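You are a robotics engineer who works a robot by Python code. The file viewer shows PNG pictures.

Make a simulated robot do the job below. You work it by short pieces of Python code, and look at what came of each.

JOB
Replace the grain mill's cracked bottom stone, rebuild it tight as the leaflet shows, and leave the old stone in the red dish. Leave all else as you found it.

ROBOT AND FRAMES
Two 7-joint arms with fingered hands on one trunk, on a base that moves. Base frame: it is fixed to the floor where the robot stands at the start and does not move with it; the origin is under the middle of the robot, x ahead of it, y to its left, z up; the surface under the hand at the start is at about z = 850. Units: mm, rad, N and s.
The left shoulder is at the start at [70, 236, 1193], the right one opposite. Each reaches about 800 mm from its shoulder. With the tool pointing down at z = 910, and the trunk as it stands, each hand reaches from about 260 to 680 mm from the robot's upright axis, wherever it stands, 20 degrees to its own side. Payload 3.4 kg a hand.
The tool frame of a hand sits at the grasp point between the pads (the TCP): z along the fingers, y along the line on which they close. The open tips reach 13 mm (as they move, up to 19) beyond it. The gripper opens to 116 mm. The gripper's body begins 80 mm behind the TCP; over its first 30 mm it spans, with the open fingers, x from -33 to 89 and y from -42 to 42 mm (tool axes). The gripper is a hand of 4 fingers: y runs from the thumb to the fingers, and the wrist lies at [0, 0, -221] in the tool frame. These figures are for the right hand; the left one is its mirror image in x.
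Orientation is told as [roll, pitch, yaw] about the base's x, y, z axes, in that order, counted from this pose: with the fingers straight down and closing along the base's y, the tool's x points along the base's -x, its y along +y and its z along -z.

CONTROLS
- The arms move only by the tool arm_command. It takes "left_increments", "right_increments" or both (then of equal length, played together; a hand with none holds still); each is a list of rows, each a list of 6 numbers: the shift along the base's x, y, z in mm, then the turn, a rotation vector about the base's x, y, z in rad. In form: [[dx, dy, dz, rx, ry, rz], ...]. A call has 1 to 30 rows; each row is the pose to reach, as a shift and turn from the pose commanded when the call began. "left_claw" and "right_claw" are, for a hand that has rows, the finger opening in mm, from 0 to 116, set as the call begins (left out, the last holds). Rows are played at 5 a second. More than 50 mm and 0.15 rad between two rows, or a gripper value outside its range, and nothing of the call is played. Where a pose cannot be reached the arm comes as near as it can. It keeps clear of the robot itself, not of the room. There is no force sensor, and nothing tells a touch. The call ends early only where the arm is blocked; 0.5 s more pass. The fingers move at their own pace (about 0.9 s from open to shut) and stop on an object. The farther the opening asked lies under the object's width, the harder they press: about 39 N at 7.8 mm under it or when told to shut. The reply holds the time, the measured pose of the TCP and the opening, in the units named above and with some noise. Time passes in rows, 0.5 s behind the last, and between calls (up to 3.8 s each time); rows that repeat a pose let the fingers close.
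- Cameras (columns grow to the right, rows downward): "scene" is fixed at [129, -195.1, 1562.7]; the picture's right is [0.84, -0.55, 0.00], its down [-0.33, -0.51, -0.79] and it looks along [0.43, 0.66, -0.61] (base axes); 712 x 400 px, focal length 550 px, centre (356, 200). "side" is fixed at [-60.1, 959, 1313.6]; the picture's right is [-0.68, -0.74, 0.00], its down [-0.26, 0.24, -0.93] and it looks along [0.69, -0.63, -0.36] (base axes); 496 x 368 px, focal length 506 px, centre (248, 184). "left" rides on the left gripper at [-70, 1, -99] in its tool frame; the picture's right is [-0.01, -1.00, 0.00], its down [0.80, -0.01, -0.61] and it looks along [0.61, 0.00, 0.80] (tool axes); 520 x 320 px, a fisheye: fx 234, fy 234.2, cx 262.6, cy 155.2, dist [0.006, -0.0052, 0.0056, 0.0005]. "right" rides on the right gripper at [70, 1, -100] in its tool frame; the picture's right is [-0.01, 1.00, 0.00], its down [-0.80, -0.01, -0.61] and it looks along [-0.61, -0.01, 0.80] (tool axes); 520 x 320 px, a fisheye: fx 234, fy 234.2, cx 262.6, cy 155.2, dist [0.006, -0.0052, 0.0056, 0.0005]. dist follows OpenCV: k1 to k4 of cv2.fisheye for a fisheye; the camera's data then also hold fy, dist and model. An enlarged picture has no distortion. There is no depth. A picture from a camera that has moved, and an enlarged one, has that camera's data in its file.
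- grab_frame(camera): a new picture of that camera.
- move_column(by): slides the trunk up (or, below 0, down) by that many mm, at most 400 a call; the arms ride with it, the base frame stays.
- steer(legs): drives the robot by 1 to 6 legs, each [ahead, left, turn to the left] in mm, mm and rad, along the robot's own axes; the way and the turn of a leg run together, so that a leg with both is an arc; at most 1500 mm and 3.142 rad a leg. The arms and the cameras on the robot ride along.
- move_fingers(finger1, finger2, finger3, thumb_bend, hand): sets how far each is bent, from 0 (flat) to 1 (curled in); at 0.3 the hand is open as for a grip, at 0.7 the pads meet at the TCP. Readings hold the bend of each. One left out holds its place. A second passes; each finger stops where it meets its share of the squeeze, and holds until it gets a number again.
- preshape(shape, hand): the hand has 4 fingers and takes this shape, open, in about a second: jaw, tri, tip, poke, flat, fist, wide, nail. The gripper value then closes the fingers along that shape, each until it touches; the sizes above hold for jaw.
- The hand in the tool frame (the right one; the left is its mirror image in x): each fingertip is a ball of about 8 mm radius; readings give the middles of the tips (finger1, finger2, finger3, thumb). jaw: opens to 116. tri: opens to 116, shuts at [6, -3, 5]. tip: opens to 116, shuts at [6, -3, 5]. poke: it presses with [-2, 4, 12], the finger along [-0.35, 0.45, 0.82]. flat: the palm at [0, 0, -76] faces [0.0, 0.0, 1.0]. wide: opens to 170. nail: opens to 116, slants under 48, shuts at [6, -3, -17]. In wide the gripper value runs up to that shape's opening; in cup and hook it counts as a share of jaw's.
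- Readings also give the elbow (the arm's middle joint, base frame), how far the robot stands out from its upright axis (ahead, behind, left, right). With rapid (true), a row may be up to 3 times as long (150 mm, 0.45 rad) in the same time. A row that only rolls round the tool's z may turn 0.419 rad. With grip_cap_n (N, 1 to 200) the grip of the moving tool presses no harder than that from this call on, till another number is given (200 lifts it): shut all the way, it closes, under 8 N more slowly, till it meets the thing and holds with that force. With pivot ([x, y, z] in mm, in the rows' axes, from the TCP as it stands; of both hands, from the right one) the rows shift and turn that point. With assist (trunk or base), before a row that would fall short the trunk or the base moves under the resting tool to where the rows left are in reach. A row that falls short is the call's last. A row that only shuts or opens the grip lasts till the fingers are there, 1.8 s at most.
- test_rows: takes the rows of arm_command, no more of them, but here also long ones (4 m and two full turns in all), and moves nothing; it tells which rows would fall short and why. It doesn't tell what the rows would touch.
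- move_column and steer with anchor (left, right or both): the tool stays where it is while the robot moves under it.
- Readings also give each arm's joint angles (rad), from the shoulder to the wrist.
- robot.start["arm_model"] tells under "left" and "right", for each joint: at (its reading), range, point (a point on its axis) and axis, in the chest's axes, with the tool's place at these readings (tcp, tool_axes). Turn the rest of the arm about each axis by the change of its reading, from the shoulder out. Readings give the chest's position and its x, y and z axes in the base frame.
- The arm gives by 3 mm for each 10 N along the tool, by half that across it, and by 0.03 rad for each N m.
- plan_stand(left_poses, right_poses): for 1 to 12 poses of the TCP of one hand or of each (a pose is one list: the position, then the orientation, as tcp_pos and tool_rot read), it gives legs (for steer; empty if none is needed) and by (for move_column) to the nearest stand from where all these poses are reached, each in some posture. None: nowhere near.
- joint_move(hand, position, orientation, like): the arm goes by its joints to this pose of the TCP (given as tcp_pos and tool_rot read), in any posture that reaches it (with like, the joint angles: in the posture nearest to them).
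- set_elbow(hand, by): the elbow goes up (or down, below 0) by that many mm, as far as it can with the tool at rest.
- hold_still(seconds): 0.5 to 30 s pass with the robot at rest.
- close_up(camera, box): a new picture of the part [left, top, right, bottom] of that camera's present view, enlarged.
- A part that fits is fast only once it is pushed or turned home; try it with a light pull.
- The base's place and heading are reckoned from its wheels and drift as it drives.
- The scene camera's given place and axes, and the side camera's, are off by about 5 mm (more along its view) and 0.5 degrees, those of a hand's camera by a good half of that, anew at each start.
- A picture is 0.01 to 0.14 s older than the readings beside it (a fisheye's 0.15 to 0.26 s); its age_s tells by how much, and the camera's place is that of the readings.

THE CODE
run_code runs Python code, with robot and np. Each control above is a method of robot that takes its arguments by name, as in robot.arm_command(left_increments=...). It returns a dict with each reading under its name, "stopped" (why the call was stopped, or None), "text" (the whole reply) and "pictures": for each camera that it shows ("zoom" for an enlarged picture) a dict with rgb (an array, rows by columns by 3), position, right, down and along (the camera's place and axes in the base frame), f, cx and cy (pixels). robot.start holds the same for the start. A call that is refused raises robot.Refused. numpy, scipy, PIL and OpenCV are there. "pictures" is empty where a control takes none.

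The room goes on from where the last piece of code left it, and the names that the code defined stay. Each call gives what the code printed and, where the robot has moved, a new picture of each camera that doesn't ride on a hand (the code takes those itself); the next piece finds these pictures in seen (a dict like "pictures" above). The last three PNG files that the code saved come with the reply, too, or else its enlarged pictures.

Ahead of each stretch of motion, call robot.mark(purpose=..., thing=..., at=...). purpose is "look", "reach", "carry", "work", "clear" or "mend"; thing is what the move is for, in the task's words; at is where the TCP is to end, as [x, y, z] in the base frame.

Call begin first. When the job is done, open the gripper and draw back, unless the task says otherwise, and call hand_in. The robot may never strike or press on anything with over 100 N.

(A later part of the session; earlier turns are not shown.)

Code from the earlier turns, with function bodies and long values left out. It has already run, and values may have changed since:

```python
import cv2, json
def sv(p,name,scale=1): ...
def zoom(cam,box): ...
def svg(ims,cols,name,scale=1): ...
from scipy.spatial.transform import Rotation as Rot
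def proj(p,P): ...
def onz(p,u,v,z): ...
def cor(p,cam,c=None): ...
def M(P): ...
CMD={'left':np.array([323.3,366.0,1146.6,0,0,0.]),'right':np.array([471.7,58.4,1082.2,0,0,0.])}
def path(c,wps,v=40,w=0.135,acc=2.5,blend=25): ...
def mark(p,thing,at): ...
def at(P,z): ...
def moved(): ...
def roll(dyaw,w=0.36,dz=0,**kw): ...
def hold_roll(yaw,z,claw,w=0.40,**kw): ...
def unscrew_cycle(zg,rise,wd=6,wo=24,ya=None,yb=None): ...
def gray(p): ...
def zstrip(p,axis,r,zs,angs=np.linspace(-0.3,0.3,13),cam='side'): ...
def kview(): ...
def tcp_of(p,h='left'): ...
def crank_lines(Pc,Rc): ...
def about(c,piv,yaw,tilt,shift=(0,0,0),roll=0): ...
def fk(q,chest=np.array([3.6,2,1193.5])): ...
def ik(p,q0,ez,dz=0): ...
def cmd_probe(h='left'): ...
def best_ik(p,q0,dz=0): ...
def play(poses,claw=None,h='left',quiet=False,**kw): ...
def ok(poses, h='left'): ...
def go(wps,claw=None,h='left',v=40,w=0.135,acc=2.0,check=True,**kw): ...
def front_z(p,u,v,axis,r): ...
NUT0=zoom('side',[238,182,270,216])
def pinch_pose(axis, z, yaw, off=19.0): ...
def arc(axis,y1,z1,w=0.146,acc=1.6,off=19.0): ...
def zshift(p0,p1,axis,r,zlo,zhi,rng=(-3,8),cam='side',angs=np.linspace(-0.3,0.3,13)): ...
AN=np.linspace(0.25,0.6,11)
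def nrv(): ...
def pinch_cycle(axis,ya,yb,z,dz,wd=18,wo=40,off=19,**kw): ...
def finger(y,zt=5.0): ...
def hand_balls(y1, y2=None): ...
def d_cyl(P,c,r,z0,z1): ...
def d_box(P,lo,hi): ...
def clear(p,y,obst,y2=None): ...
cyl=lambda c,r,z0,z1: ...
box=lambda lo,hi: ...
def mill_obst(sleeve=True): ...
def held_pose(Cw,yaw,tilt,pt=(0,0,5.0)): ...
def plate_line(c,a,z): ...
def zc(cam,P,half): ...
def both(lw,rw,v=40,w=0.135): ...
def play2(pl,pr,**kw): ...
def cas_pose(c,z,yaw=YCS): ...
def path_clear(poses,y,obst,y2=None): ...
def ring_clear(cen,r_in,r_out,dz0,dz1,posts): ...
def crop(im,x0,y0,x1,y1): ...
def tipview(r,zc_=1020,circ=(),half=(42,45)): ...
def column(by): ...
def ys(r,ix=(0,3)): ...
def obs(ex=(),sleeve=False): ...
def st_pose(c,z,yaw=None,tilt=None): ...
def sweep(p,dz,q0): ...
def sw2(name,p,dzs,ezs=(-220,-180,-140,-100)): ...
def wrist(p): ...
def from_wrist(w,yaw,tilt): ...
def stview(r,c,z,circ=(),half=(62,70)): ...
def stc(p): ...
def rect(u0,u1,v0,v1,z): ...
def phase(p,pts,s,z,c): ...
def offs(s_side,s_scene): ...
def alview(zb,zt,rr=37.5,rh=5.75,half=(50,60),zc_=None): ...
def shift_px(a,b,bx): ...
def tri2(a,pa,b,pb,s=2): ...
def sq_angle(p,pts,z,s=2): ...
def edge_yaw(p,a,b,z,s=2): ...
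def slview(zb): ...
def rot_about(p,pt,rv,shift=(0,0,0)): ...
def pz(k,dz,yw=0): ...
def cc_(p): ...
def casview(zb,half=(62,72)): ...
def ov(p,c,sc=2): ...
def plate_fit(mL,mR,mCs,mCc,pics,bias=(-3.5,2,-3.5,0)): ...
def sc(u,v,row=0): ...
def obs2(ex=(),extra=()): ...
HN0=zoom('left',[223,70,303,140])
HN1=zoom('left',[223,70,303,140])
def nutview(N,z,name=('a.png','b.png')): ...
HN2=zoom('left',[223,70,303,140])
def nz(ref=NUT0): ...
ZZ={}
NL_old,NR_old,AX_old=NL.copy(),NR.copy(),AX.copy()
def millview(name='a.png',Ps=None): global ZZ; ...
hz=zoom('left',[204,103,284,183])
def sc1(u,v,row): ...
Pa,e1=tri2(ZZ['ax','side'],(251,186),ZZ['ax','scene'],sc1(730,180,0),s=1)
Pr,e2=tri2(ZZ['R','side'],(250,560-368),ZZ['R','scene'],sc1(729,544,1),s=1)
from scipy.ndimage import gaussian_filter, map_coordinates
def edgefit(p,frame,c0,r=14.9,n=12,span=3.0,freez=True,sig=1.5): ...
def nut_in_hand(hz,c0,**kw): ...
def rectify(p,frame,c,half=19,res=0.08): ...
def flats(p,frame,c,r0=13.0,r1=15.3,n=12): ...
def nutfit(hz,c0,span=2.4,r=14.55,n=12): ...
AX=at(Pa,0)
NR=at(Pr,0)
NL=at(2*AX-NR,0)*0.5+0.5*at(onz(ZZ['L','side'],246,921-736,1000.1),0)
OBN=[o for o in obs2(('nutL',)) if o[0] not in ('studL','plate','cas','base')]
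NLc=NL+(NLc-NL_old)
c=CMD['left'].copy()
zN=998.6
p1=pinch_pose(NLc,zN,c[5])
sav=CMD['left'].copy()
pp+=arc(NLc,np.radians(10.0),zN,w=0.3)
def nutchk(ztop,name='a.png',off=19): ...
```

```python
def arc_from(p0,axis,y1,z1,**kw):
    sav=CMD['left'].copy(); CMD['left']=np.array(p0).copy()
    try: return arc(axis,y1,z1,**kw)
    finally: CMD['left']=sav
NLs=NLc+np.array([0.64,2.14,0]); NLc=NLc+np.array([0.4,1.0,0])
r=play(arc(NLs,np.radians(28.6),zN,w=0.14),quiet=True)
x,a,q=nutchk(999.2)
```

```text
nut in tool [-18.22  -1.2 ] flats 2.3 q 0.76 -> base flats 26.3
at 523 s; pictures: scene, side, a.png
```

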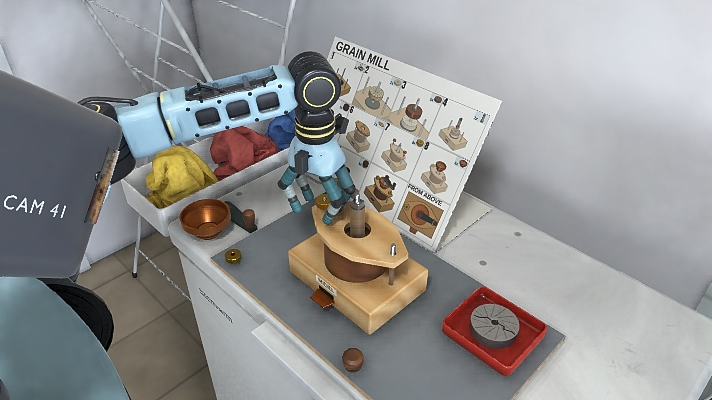

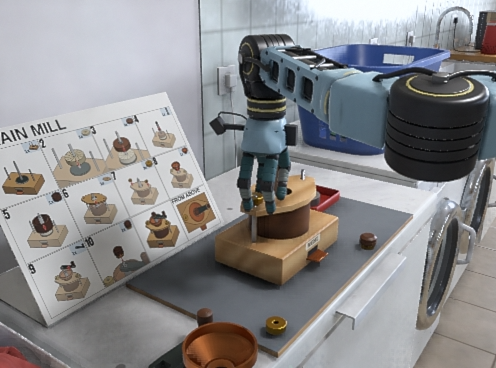

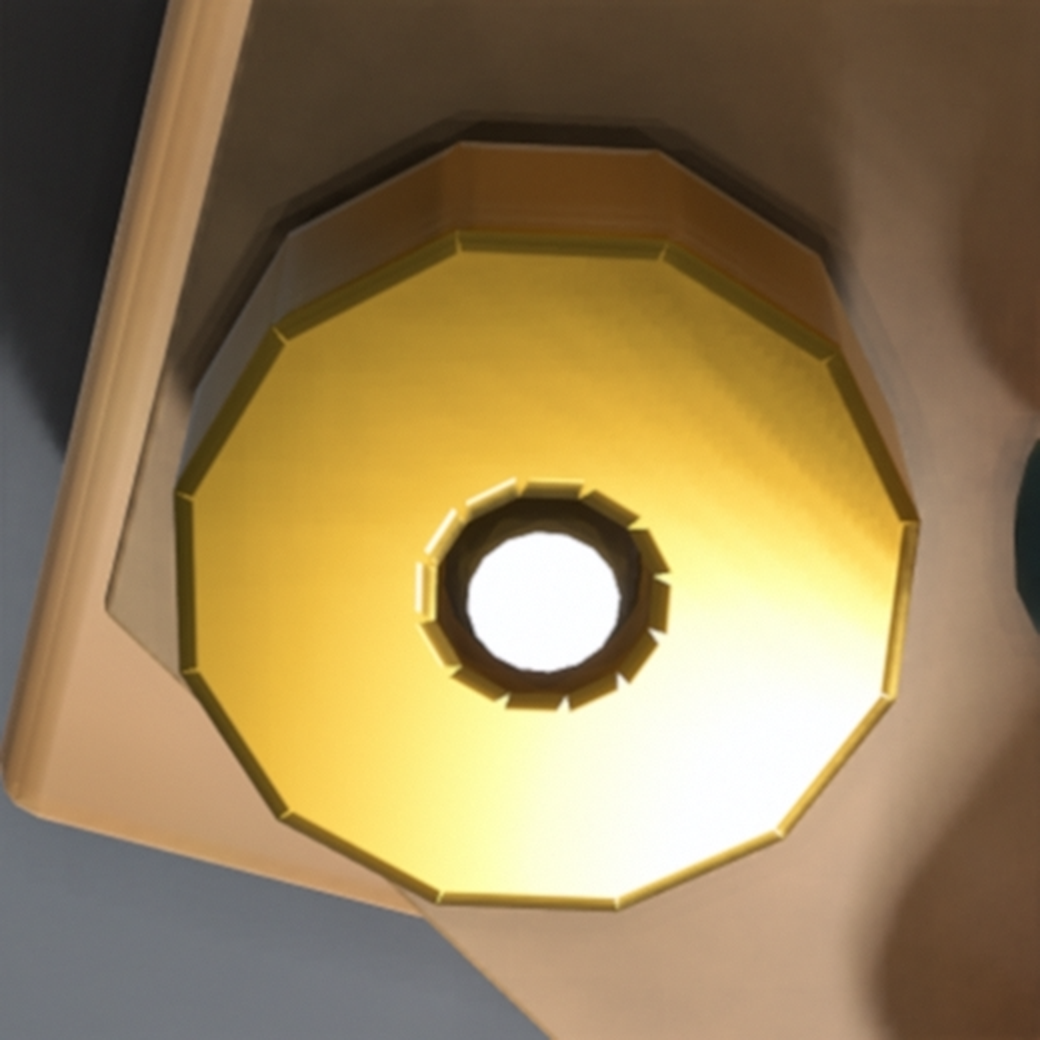

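```python
REFB=zoom('side',[205,225,345,290])
def stroke(axis,y1,dz,cap=26,off=19,wd=18,n=4,w=0.146):
    c=CMD['left']; p0=pinch_pose(axis,c[2],c[5],off)
    pp=[p0]*n+arc_from(p0,axis,y1,c[2]+dz,off=off,w=w)
    r=play(pp,claw=wd,quiet=True,grip_cap_n=cap)
    print('t',r['clock'],'tips',r['left_fingertips'],'err',(np.array(r['left_tcp_pos'])-CMD['left'][:3]).round(1)); moved()
    return r
mark('work','brass nut',pinch_pose(NLc,zN-0.7,np.radians(-184)))
r=stroke(NLc,np.radians(-184),-0.7)
x,a,q=nutchk(998.5)
a_,b_=nutview(NL,998.5,('b.png','c.png'))
```

```text
t 530.0 tips [[-19.3, 19.2, 4.9], [18.8, 6.0, 0.0], [18.7, -5.0, 0.2], [-19.0, -19.3, 4.2]] err [-1.  -0.9  0.6]
base shift px (0.5 mm each) [(0, 0, 1.0), (0, 0, 1.0), (0, 1, 0.99)]
nut in tool [-18.84   0.39] flats -2.8 q 0.65 -> base flats 28.8
at 530 s; pictures: scene, side, a.png, b.png, c.png
```

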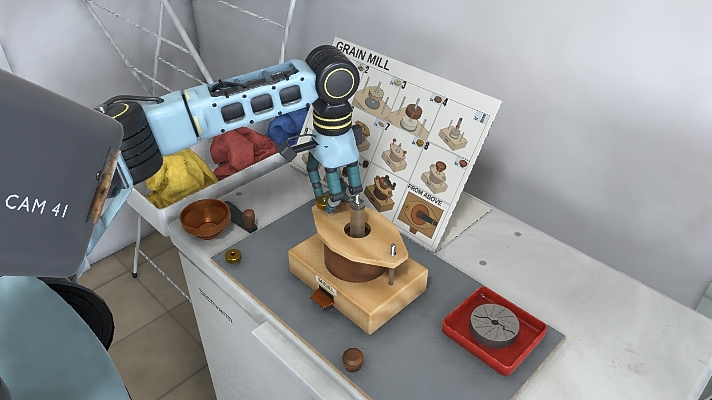

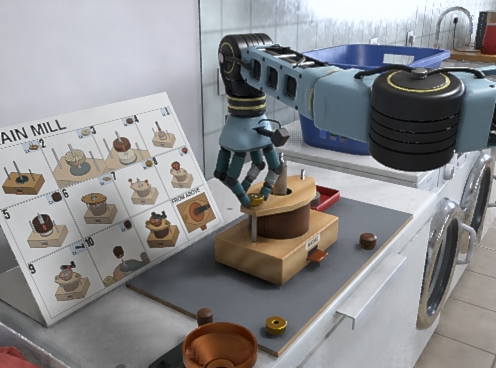

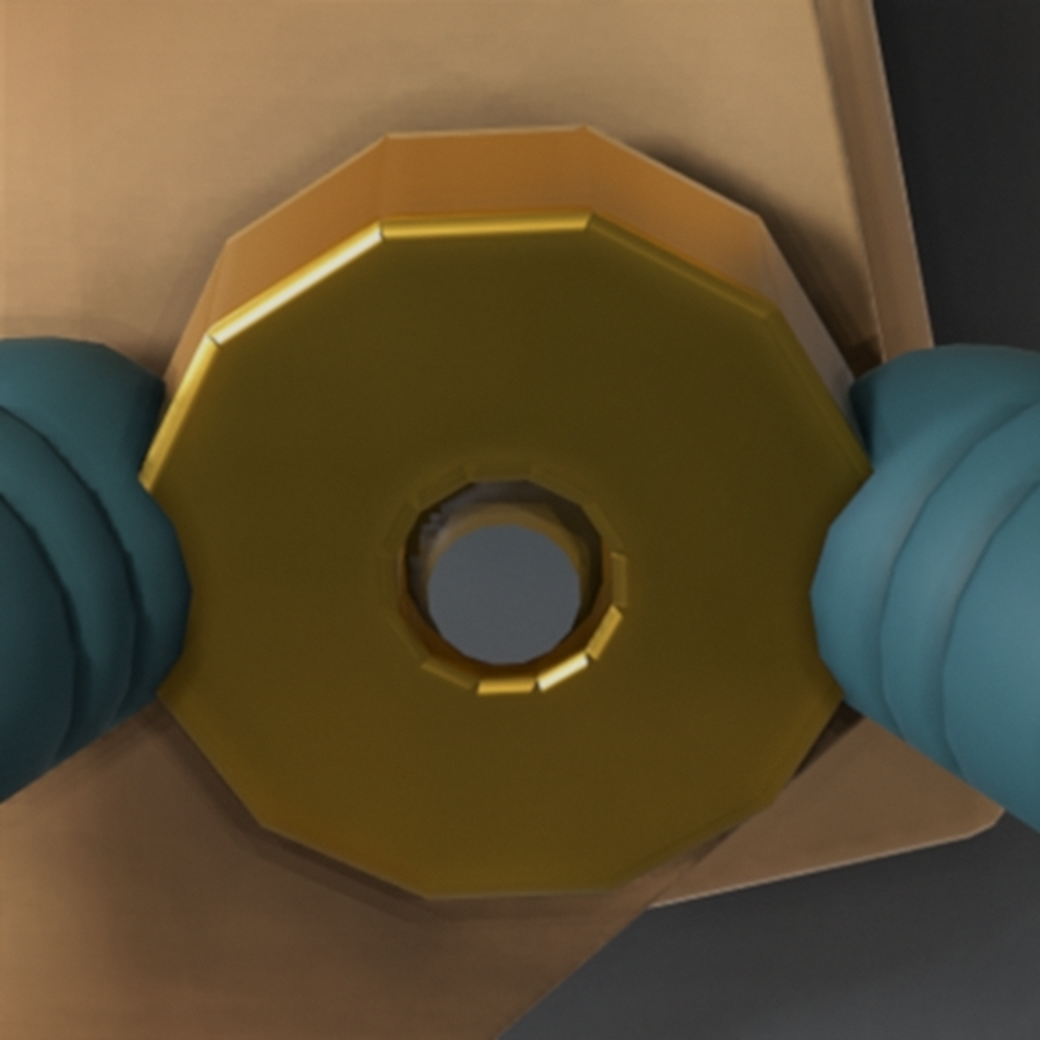

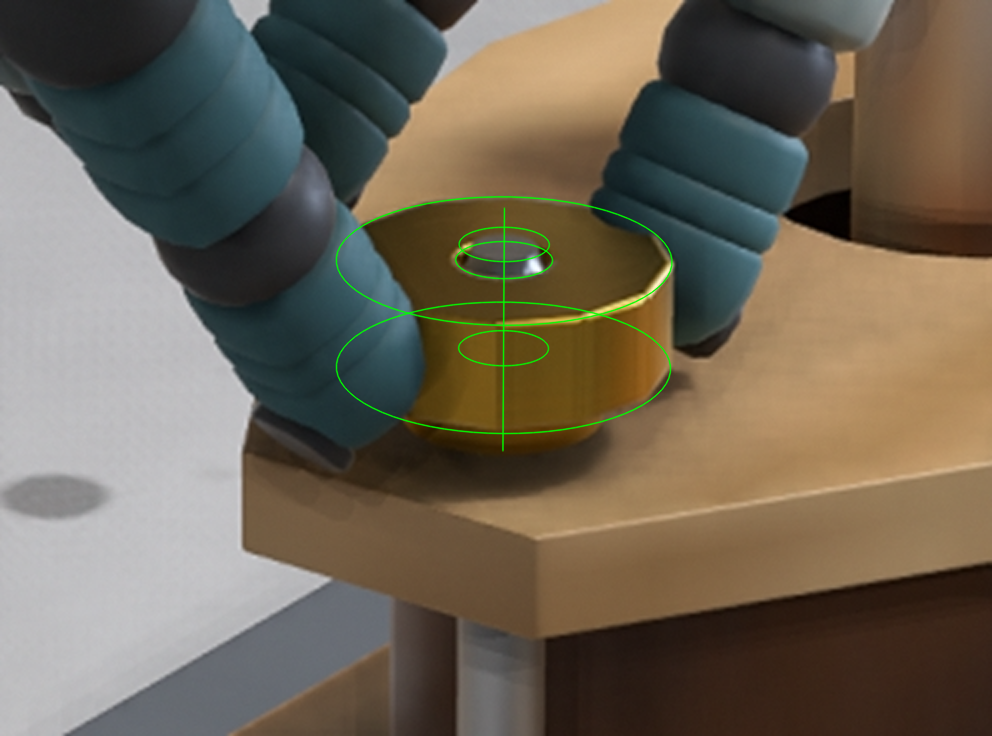

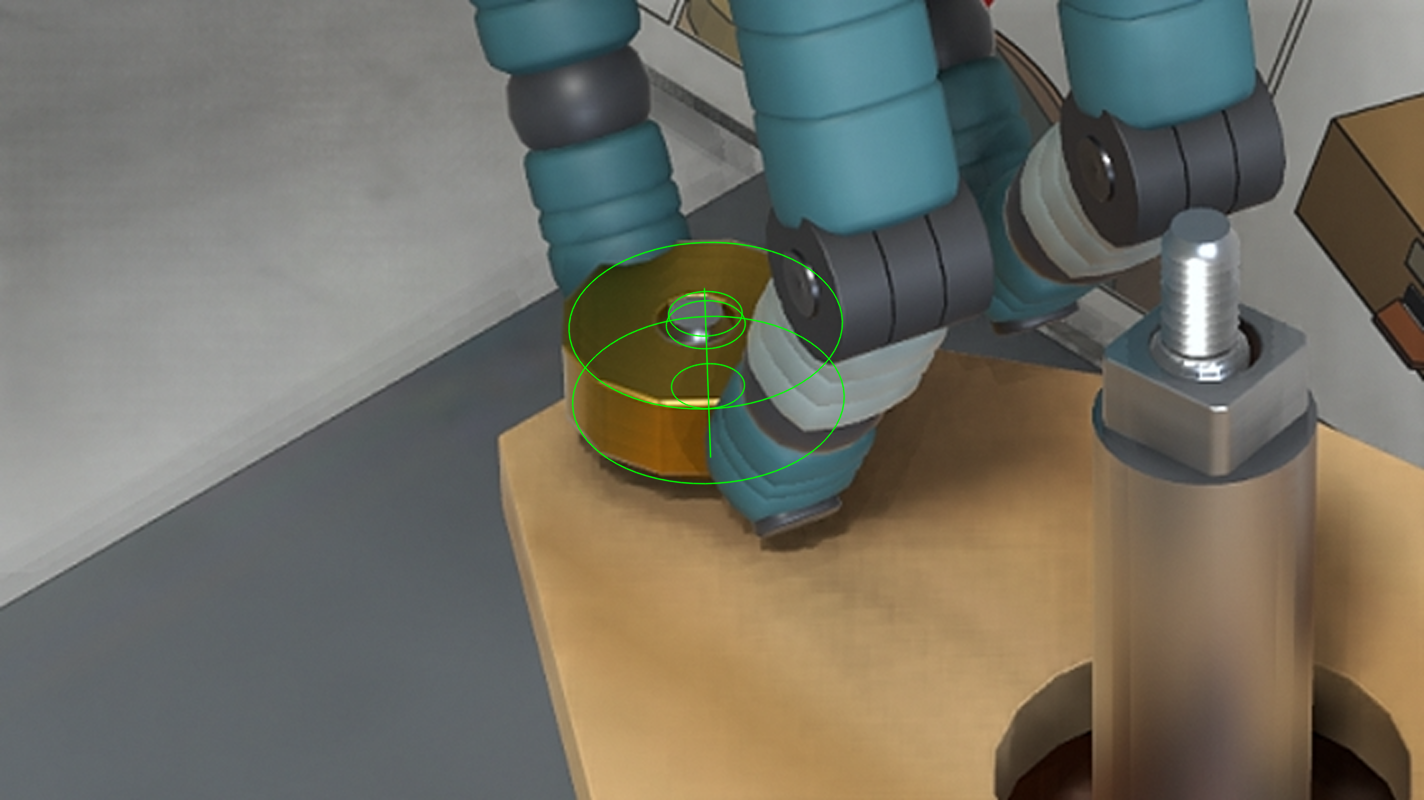

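```python
NL=at(2*AX-NR,0)
def back(axis,y1,z,off=19,wo=41):
    c=CMD['left'].copy()
    return play([c]+arc(axis,y1,z,w=0.3,off=off),claw=wo,quiet=True,rapid=True)
r=back(NLc,np.radians(30.5),998.0)
x,a,q=nutchk(998.5,None)
if abs(a-2)<3.5 and abs(x[0]+18.8)<1.6 and abs(x[1])<2:
    r=stroke(NLc,np.radians(-184),-0.7)
    x,a,q=nutchk(997.8)
a_,b_=nutview(NL,997.8,('b.png','c.png'))
print(NUT0['rgb'].shape,NUT0['f'],NUT0['cx'],NUT0['cy'])
```

```text
nut in tool [-18.6  -1.2] flats 0.9 q 0.77 -> base flats 29.6
t 542.6 tips [[-19.0, 18.8, 3.6], [19.4, 6.6, 0.8], [18.6, -6.4, 0.9], [-18.7, -19.0, 5.6]] err [-1.6 -2.4  0.1]
base shift px (0.5 mm each) [(0, 0, 1.0), (0, 0, 1.0), (0, 1, 0.99)]
nut in tool [-18.4   -0.05] flats 1.9 q 0.61 -> base flats 24.1
(368, 496, 3) 5471.7 183.1 21.6
at 543 s; pictures: scene, side, a.png, b.png, c.png
```

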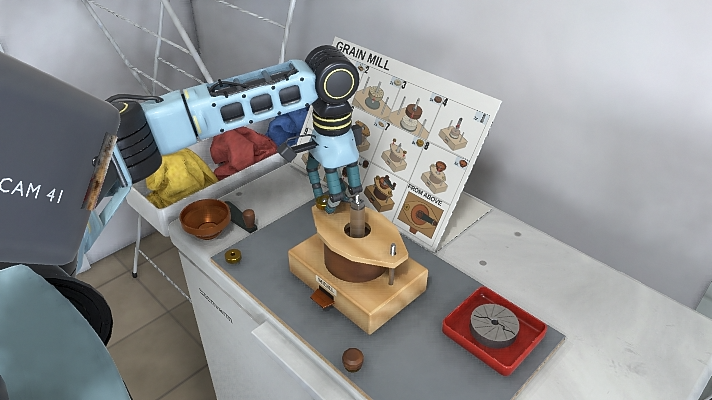

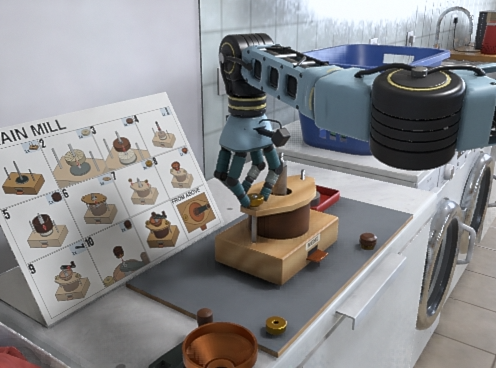

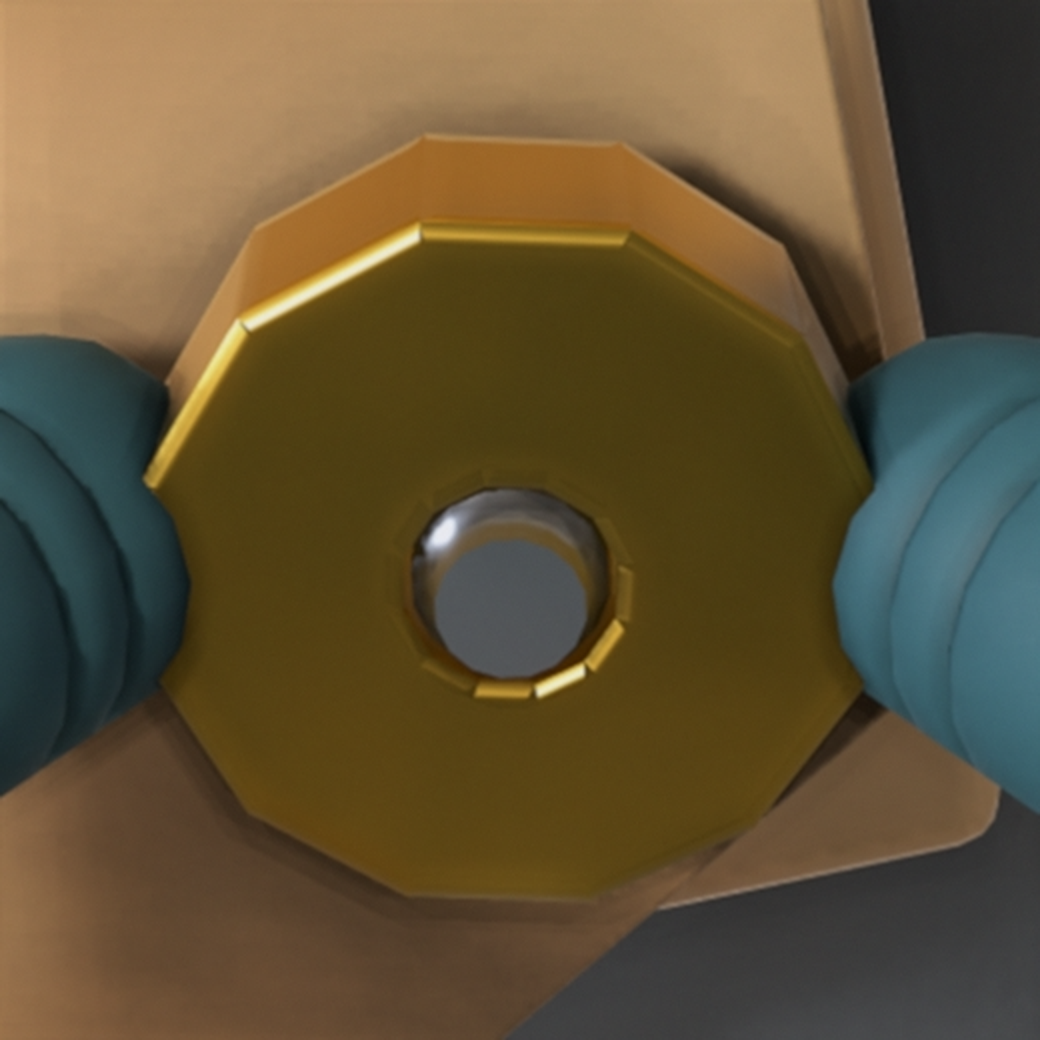

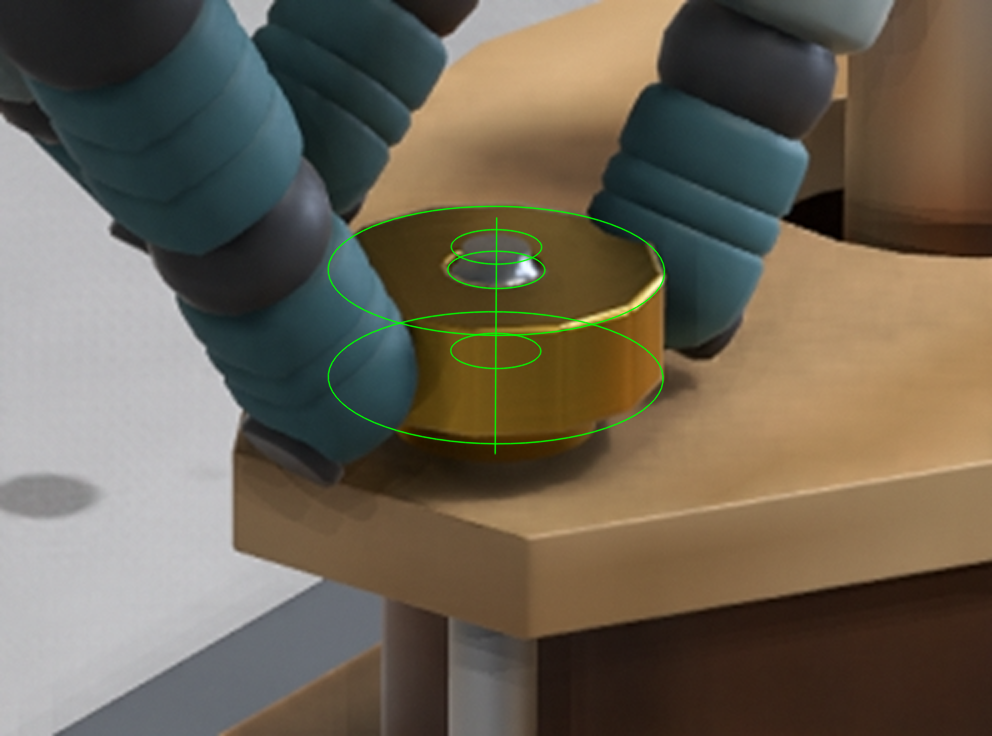

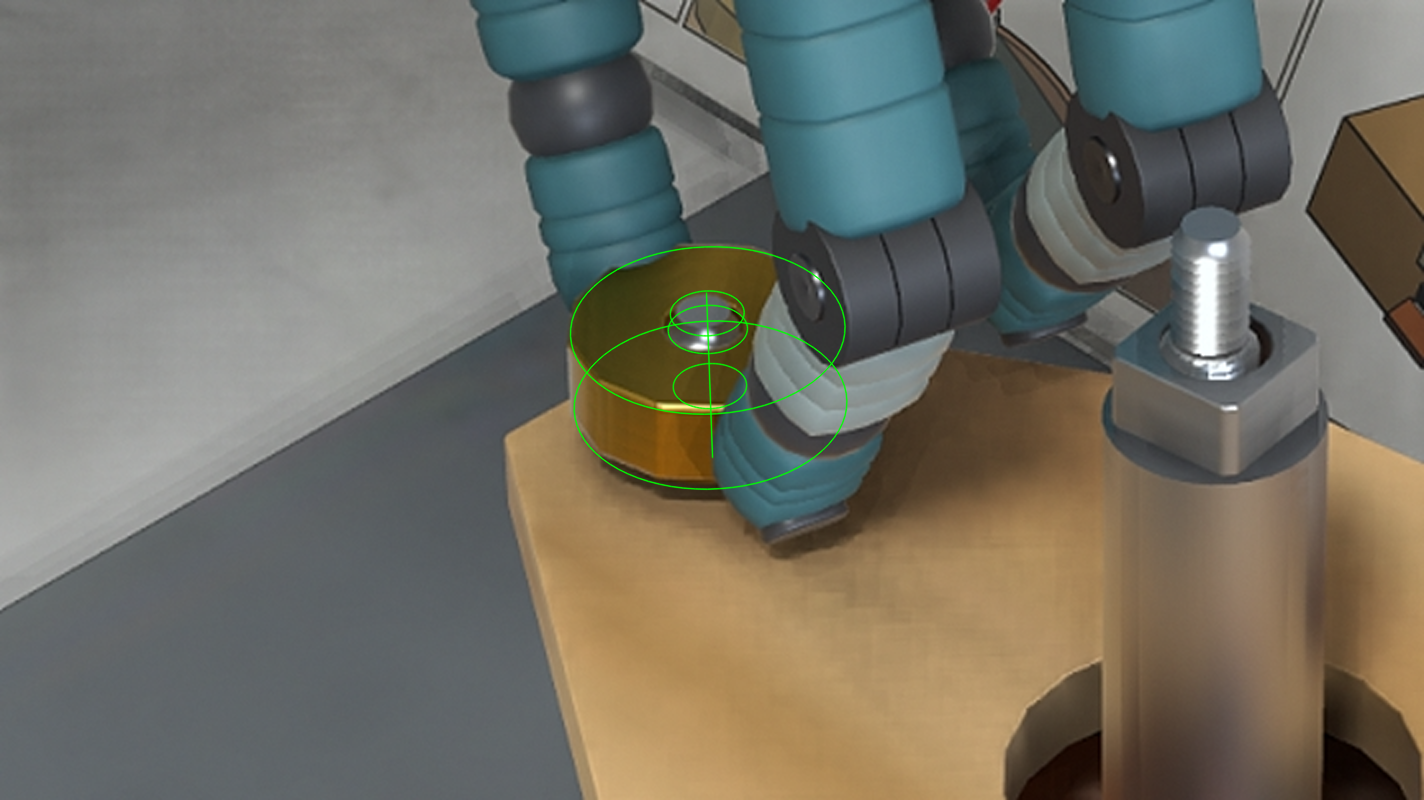

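```python
def nz(): return zoom('side',[237,182,271,216])
n=nz(); print(n['f'],n['cx'],n['cy'])
svg([NUT0['rgb'],n['rgb']],2,'a.png',2)
print(zshift(NUT0,n,NL,14.5,985,999,angs=AN), zshift(NUT0,n,NL,2.5,998.5,1003,rng=(-2,2),angs=np.linspace(-0.5,0.5,7)))
print(zshift(NUT0,n,NL,14.5,994,999,rng=(-2,2),angs=AN), zshift(NUT0,n,NL,9,980,984,rng=(-2,2),angs=AN))
```

```text
5471.7 183.1 21.6
(0.35, 0.96) (-0.75, 0.87)
(0.35, 0.97) (-0.6, 0.95)
at 543 s; pictures: a.png
```

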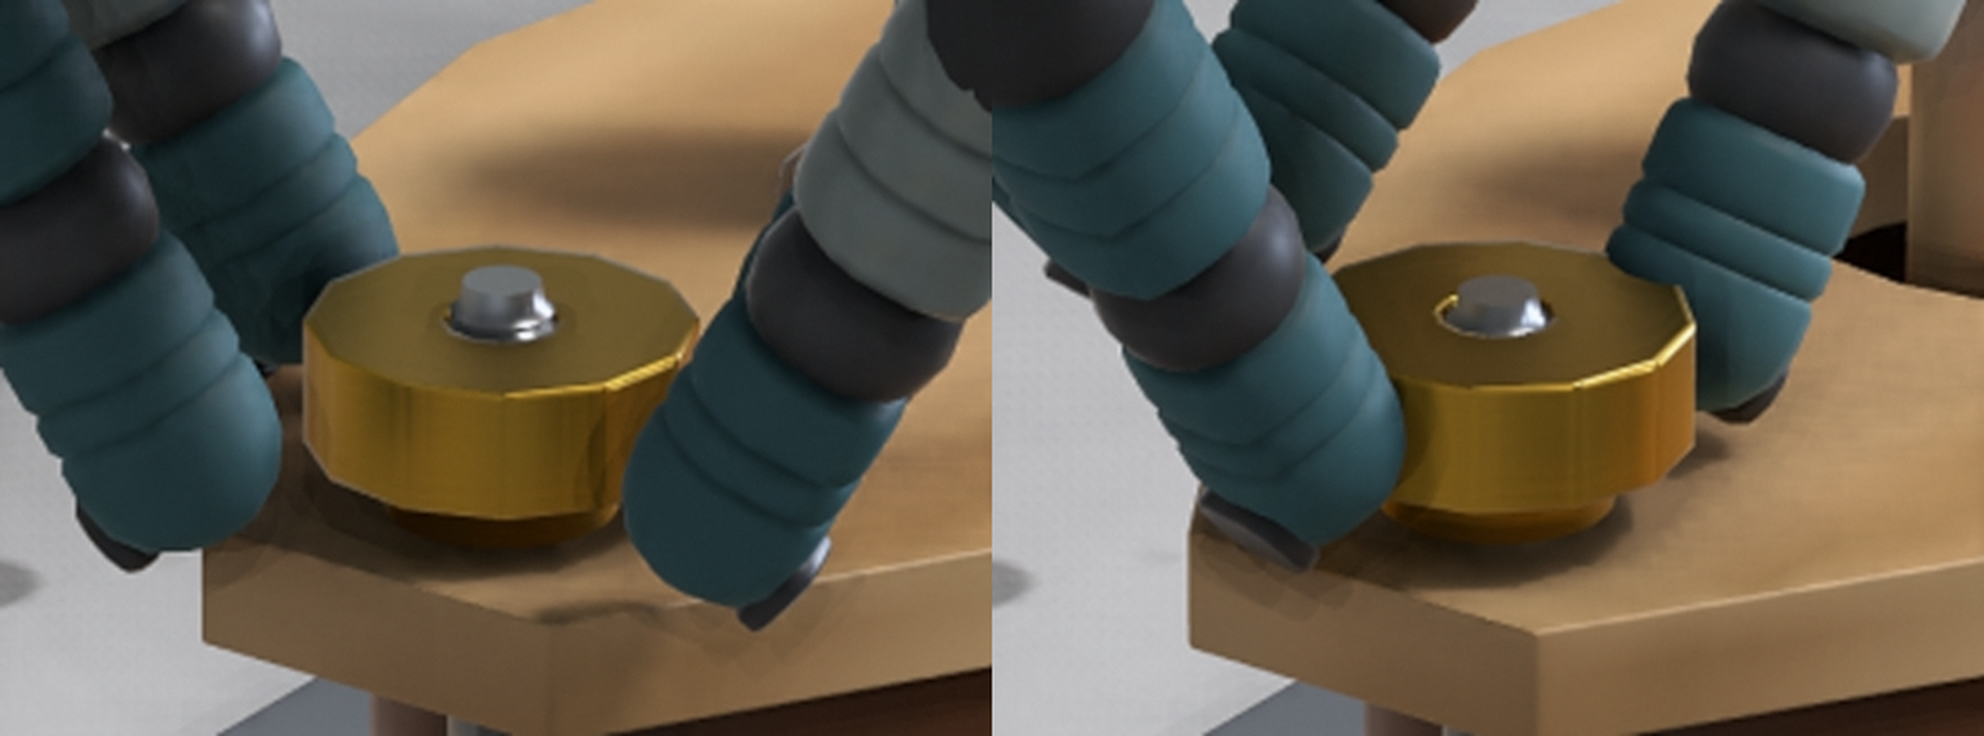

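```python
def nut_left():
    n=nz(); s=zshift(NUT0,n,NL,2.5,998.5,1003,rng=(-2,2),angs=np.linspace(-0.5,0.5,7)); t=zshift(NUT0,n,NL,14.5,985,999,rng=(-2,2),angs=AN)
    print('stud',s,'nut',t,'left mm %.2f deg %.0f'%(t[0]-s[0],(t[0]-s[0])*288)); return n
r=back(NLc,np.radians(26.0),997.5)
x,a,q=nutchk(998.0,None)
if abs(a-2)<3.5 and abs(x[0]+18.8)<1.6 and abs(x[1])<2:
    r=stroke(NLc,np.radians(-184),-0.7)
    x,a,q=nutchk(997.3)
n=nut_left(); svg([NUT0['rgb'],n['rgb']],2,'b.png',2)
```

```text
nut in tool [-18.55  -1.35] flats 1.6 q 0.76 -> base flats 24.4
t 554.9 tips [[-18.9, 19.6, 3.3], [19.3, 6.0, -0.3], [19.5, -5.6, 0.0], [-19.4, -18.8, 3.4]] err [-1.4 -1.4 -0.3]
base shift px (0.5 mm each) [(0, 0, 0.99), (0, 0, 1.0), (0, 2, 0.99)]
nut in tool [-18.89   0.61] flats 10.8 q 0.70 -> base flats 15.2
stud (-0.8, 0.5) nut (-0.3, 0.97) left mm 0.50 deg 144
at 555 s; pictures: scene, side, a.png, b.png
```

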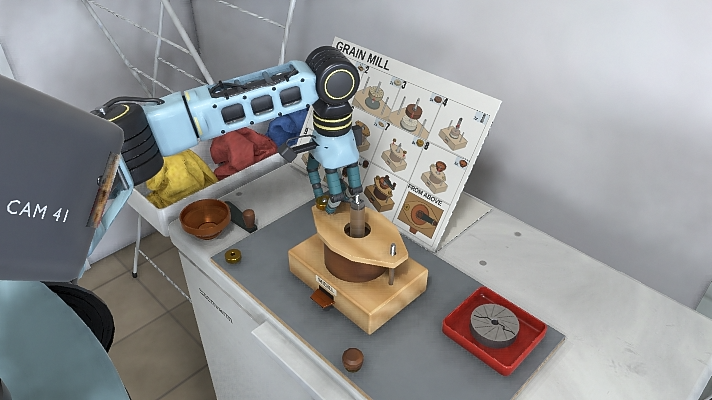

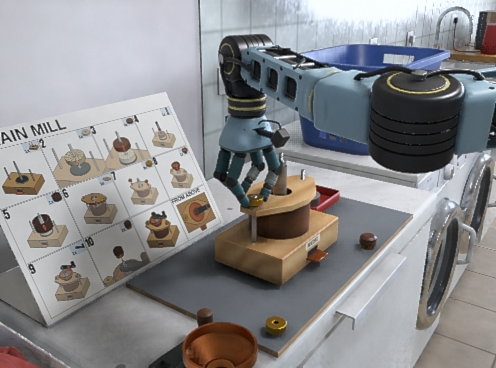

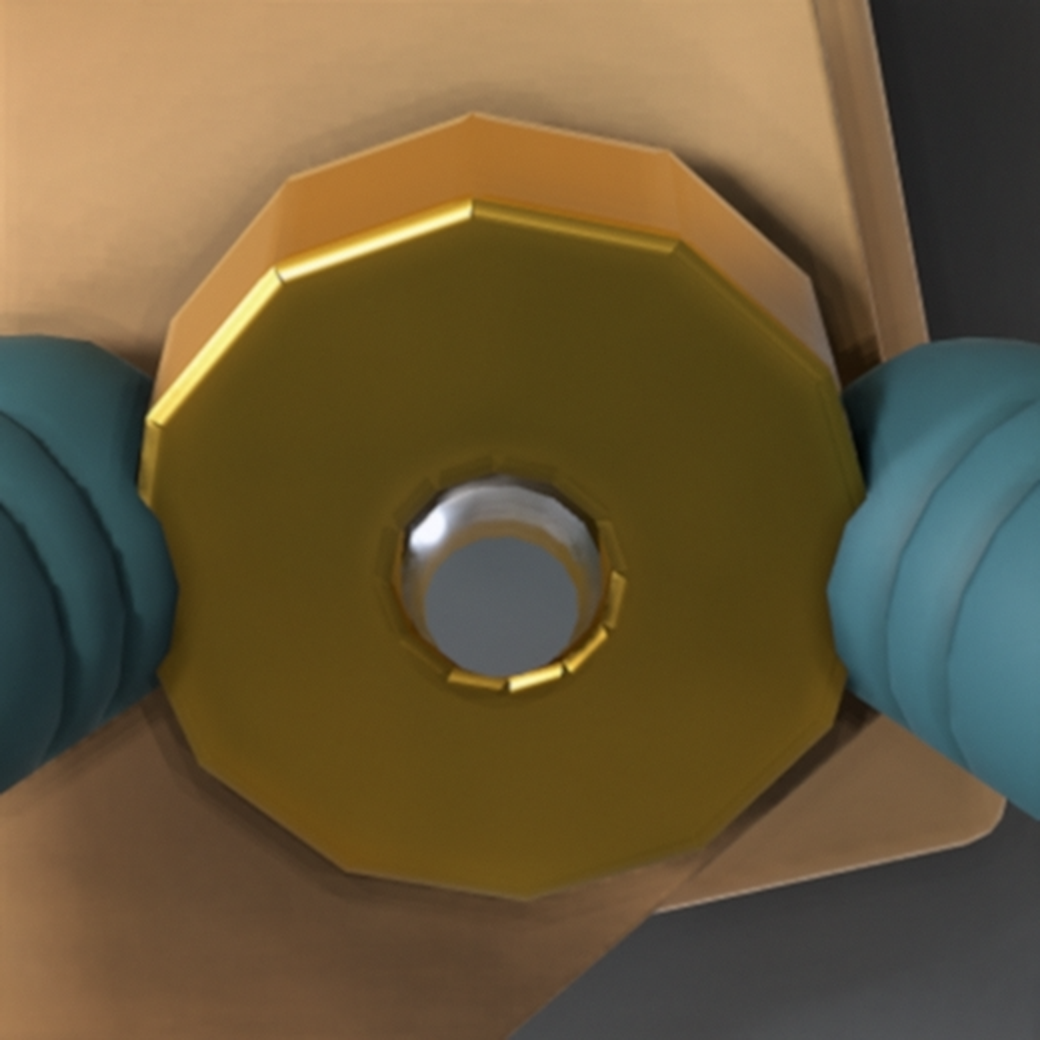

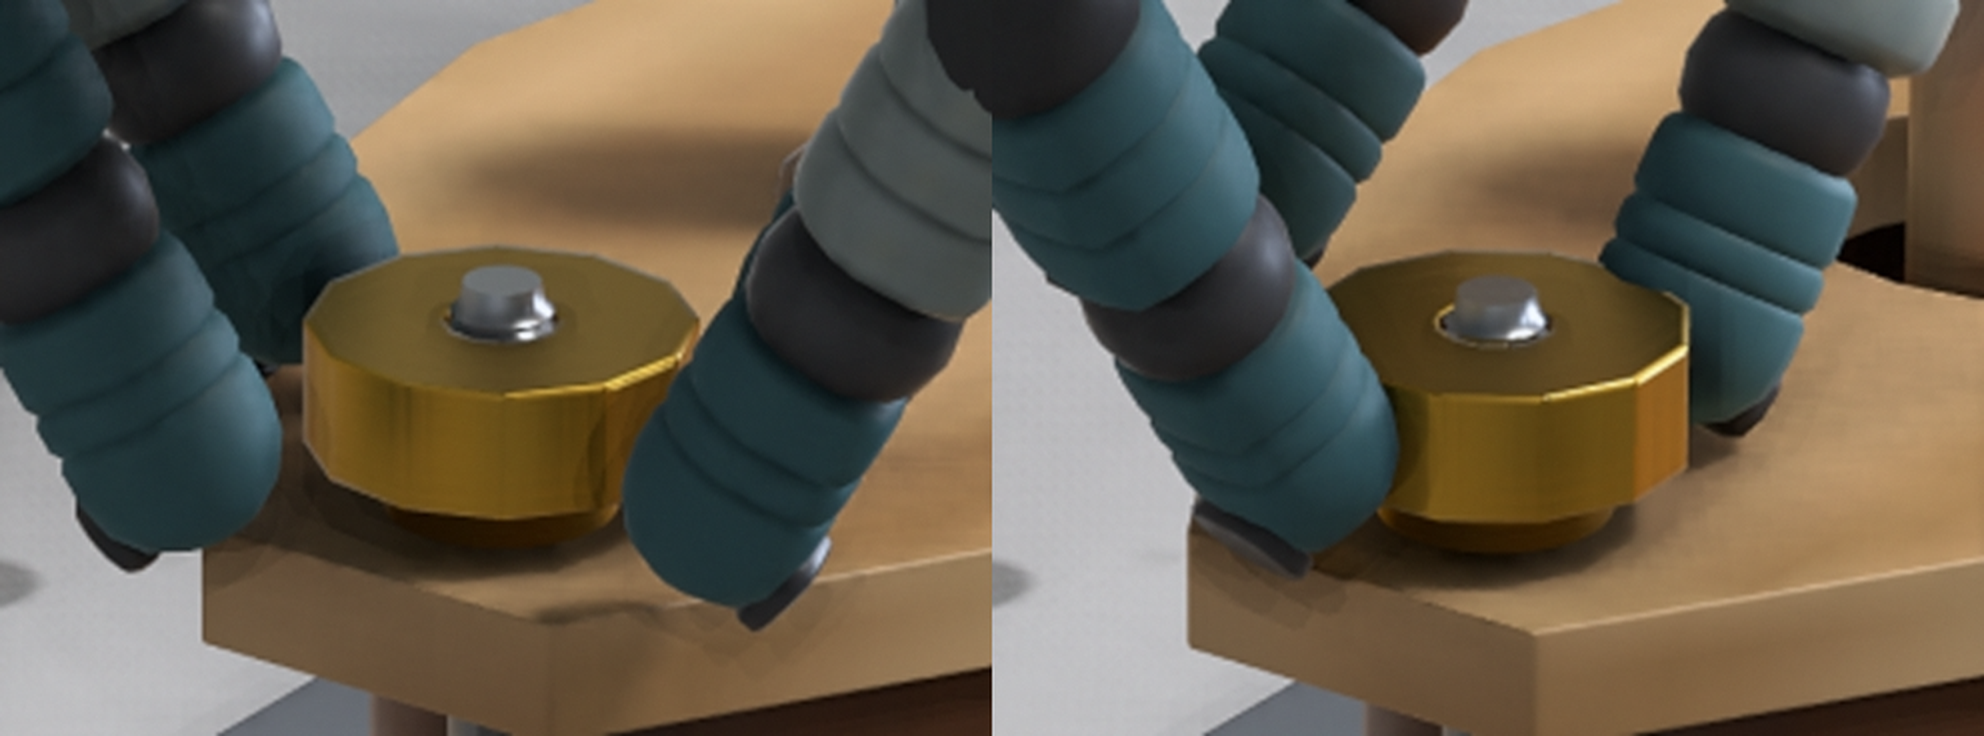

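```python
NLs=NLc+np.array([0.2,-0.9,0])
r=back(NLs,np.radians(18.0),997.0)
x,a,q=nutchk(997.4,None)
if abs(a-2.5)<3.5 and abs(x[0]+18.8)<1.6 and abs(x[1])<2:
    r=stroke(NLs,np.radians(-22),-0.1,cap=200,w=0.12)
    x,a,q=nutchk(997.3)
n=nut_left(); svg([NUT0['rgb'],n['rgb']],2,'b.png',2)
```

```text
nut in tool [-18.95  -0.47] flats 2.9 q 0.68 -> base flats 15.1
t 563.1 tips [[-18.7, 18.4, 3.3], [19.4, 5.6, 0.7], [19.3, -5.4, -0.1], [-18.6, -18.5, 3.6]] err [-1.  -1.2  0. ]
base shift px (0.5 mm each) [(0, 0, 0.99), (0, 0, 1.0), (0, 6, 0.99)]
nut in tool [-18.23   0.31] flats -1.2 q 0.64 -> base flats 9.2
stud (-2.0, 0.45) nut (1.65, 0.19) left mm 3.65 deg 1051
at 563 s; pictures: scene, side, a.png, b.png
```

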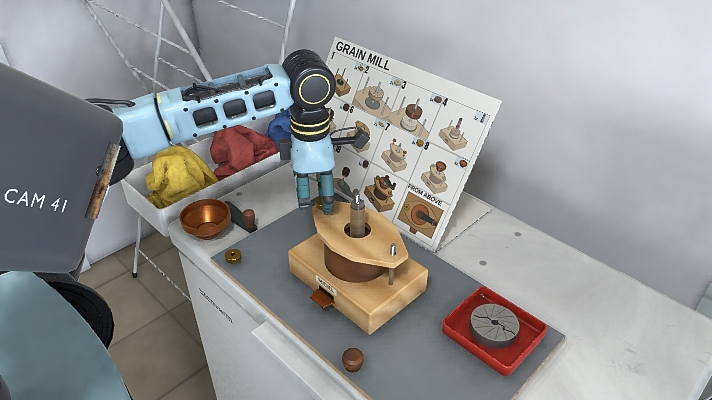

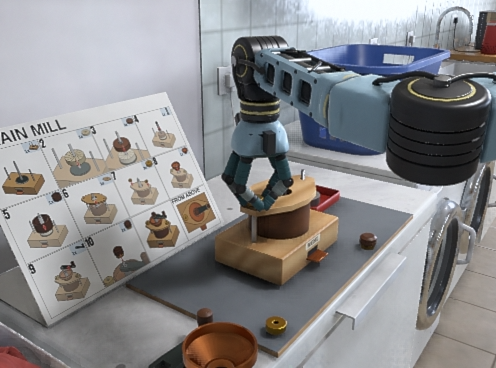

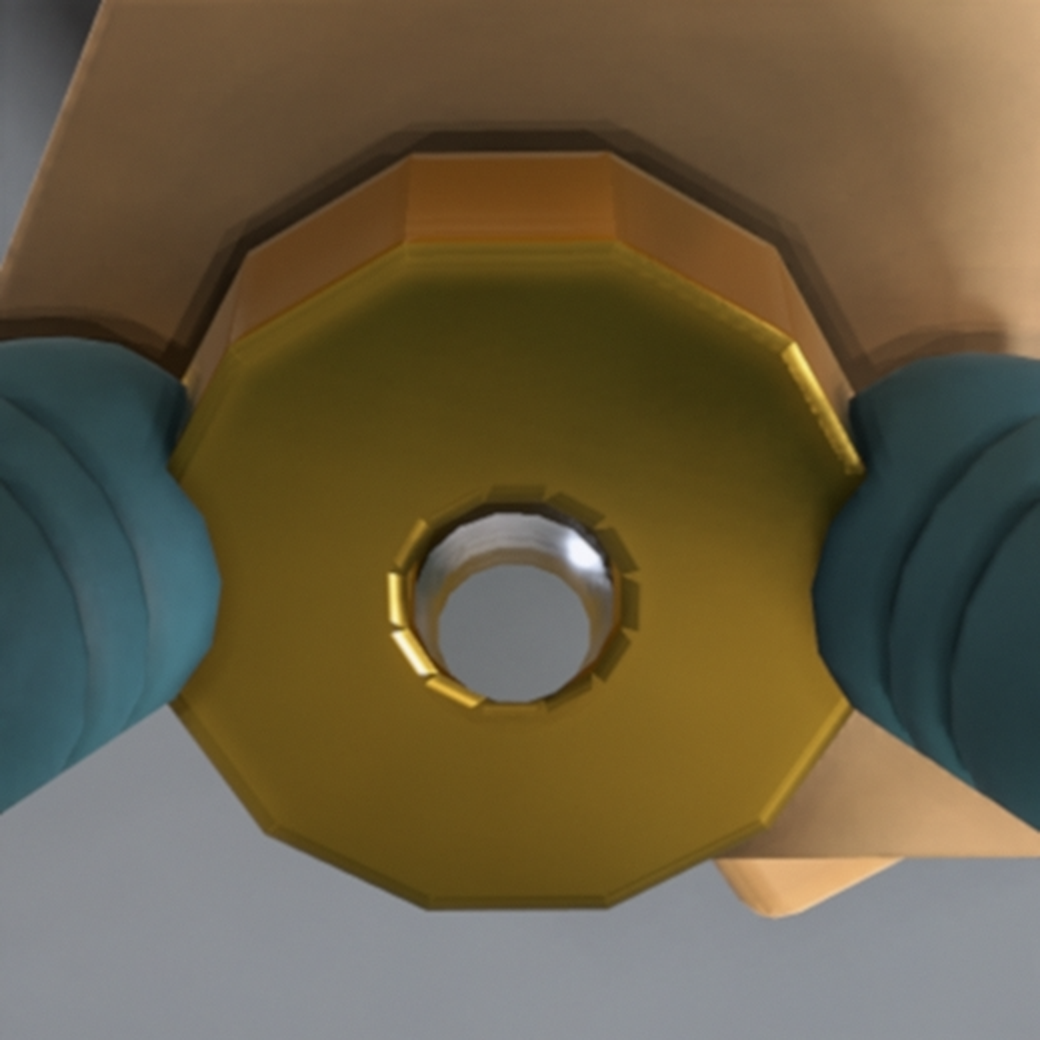

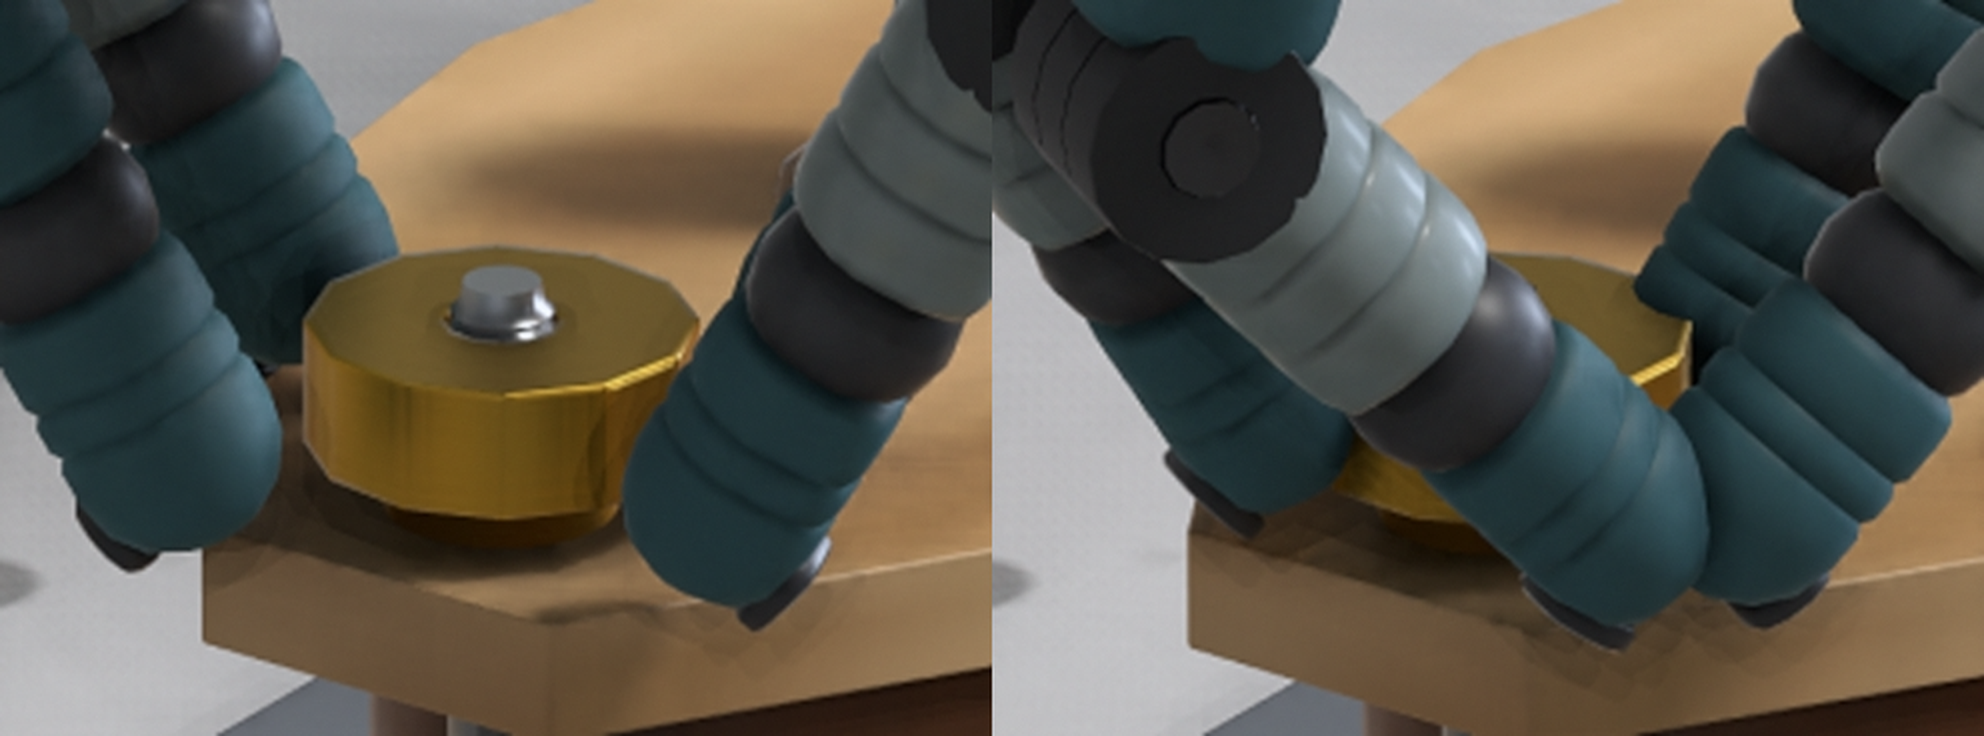

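```python
def turn(axis,deg,off=19,dz=None,w=0.12):
    c=CMD['left']; dz=-deg/288 if dz is None else dz
    r=play(arc(axis,c[5]-np.radians(deg),c[2]+dz,off=off,w=w),quiet=True)
    er=(Rot.from_euler('xyz',r['left_tool_rot'])*Rot.from_euler('xyz',CMD['left'][3:]).inv()).as_rotvec()
    print('t',r['clock'],'yaw %.1f'%np.degrees(CMD['left'][5]),'tips',r['left_fingertips'],'err',(np.array(r['left_tcp_pos'])-CMD['left'][:3]).round(1),er.round(3)); moved()
    return r
r=turn(NLs,12)
x,a,q=nutchk(997.3)
```

```text
t 564.5 yaw -34.0 tips [[-18.7, 18.4, 3.3], [19.4, 5.6, 0.7], [19.3, -5.4, -0.1], [-18.6, -18.5, 3.6]] err [-1.1 -1.1  0.3] [0.008 0.003 0.002]
base shift px (0.5 mm each) [(0, 0, 1.0), (0, 0, 1.0), (0, 0, 0.99)]
nut in tool [-17.99  -0.4 ] flats -2.5 q 0.69 -> base flats 28.5
at 564 s; pictures: scene, side, a.png
```

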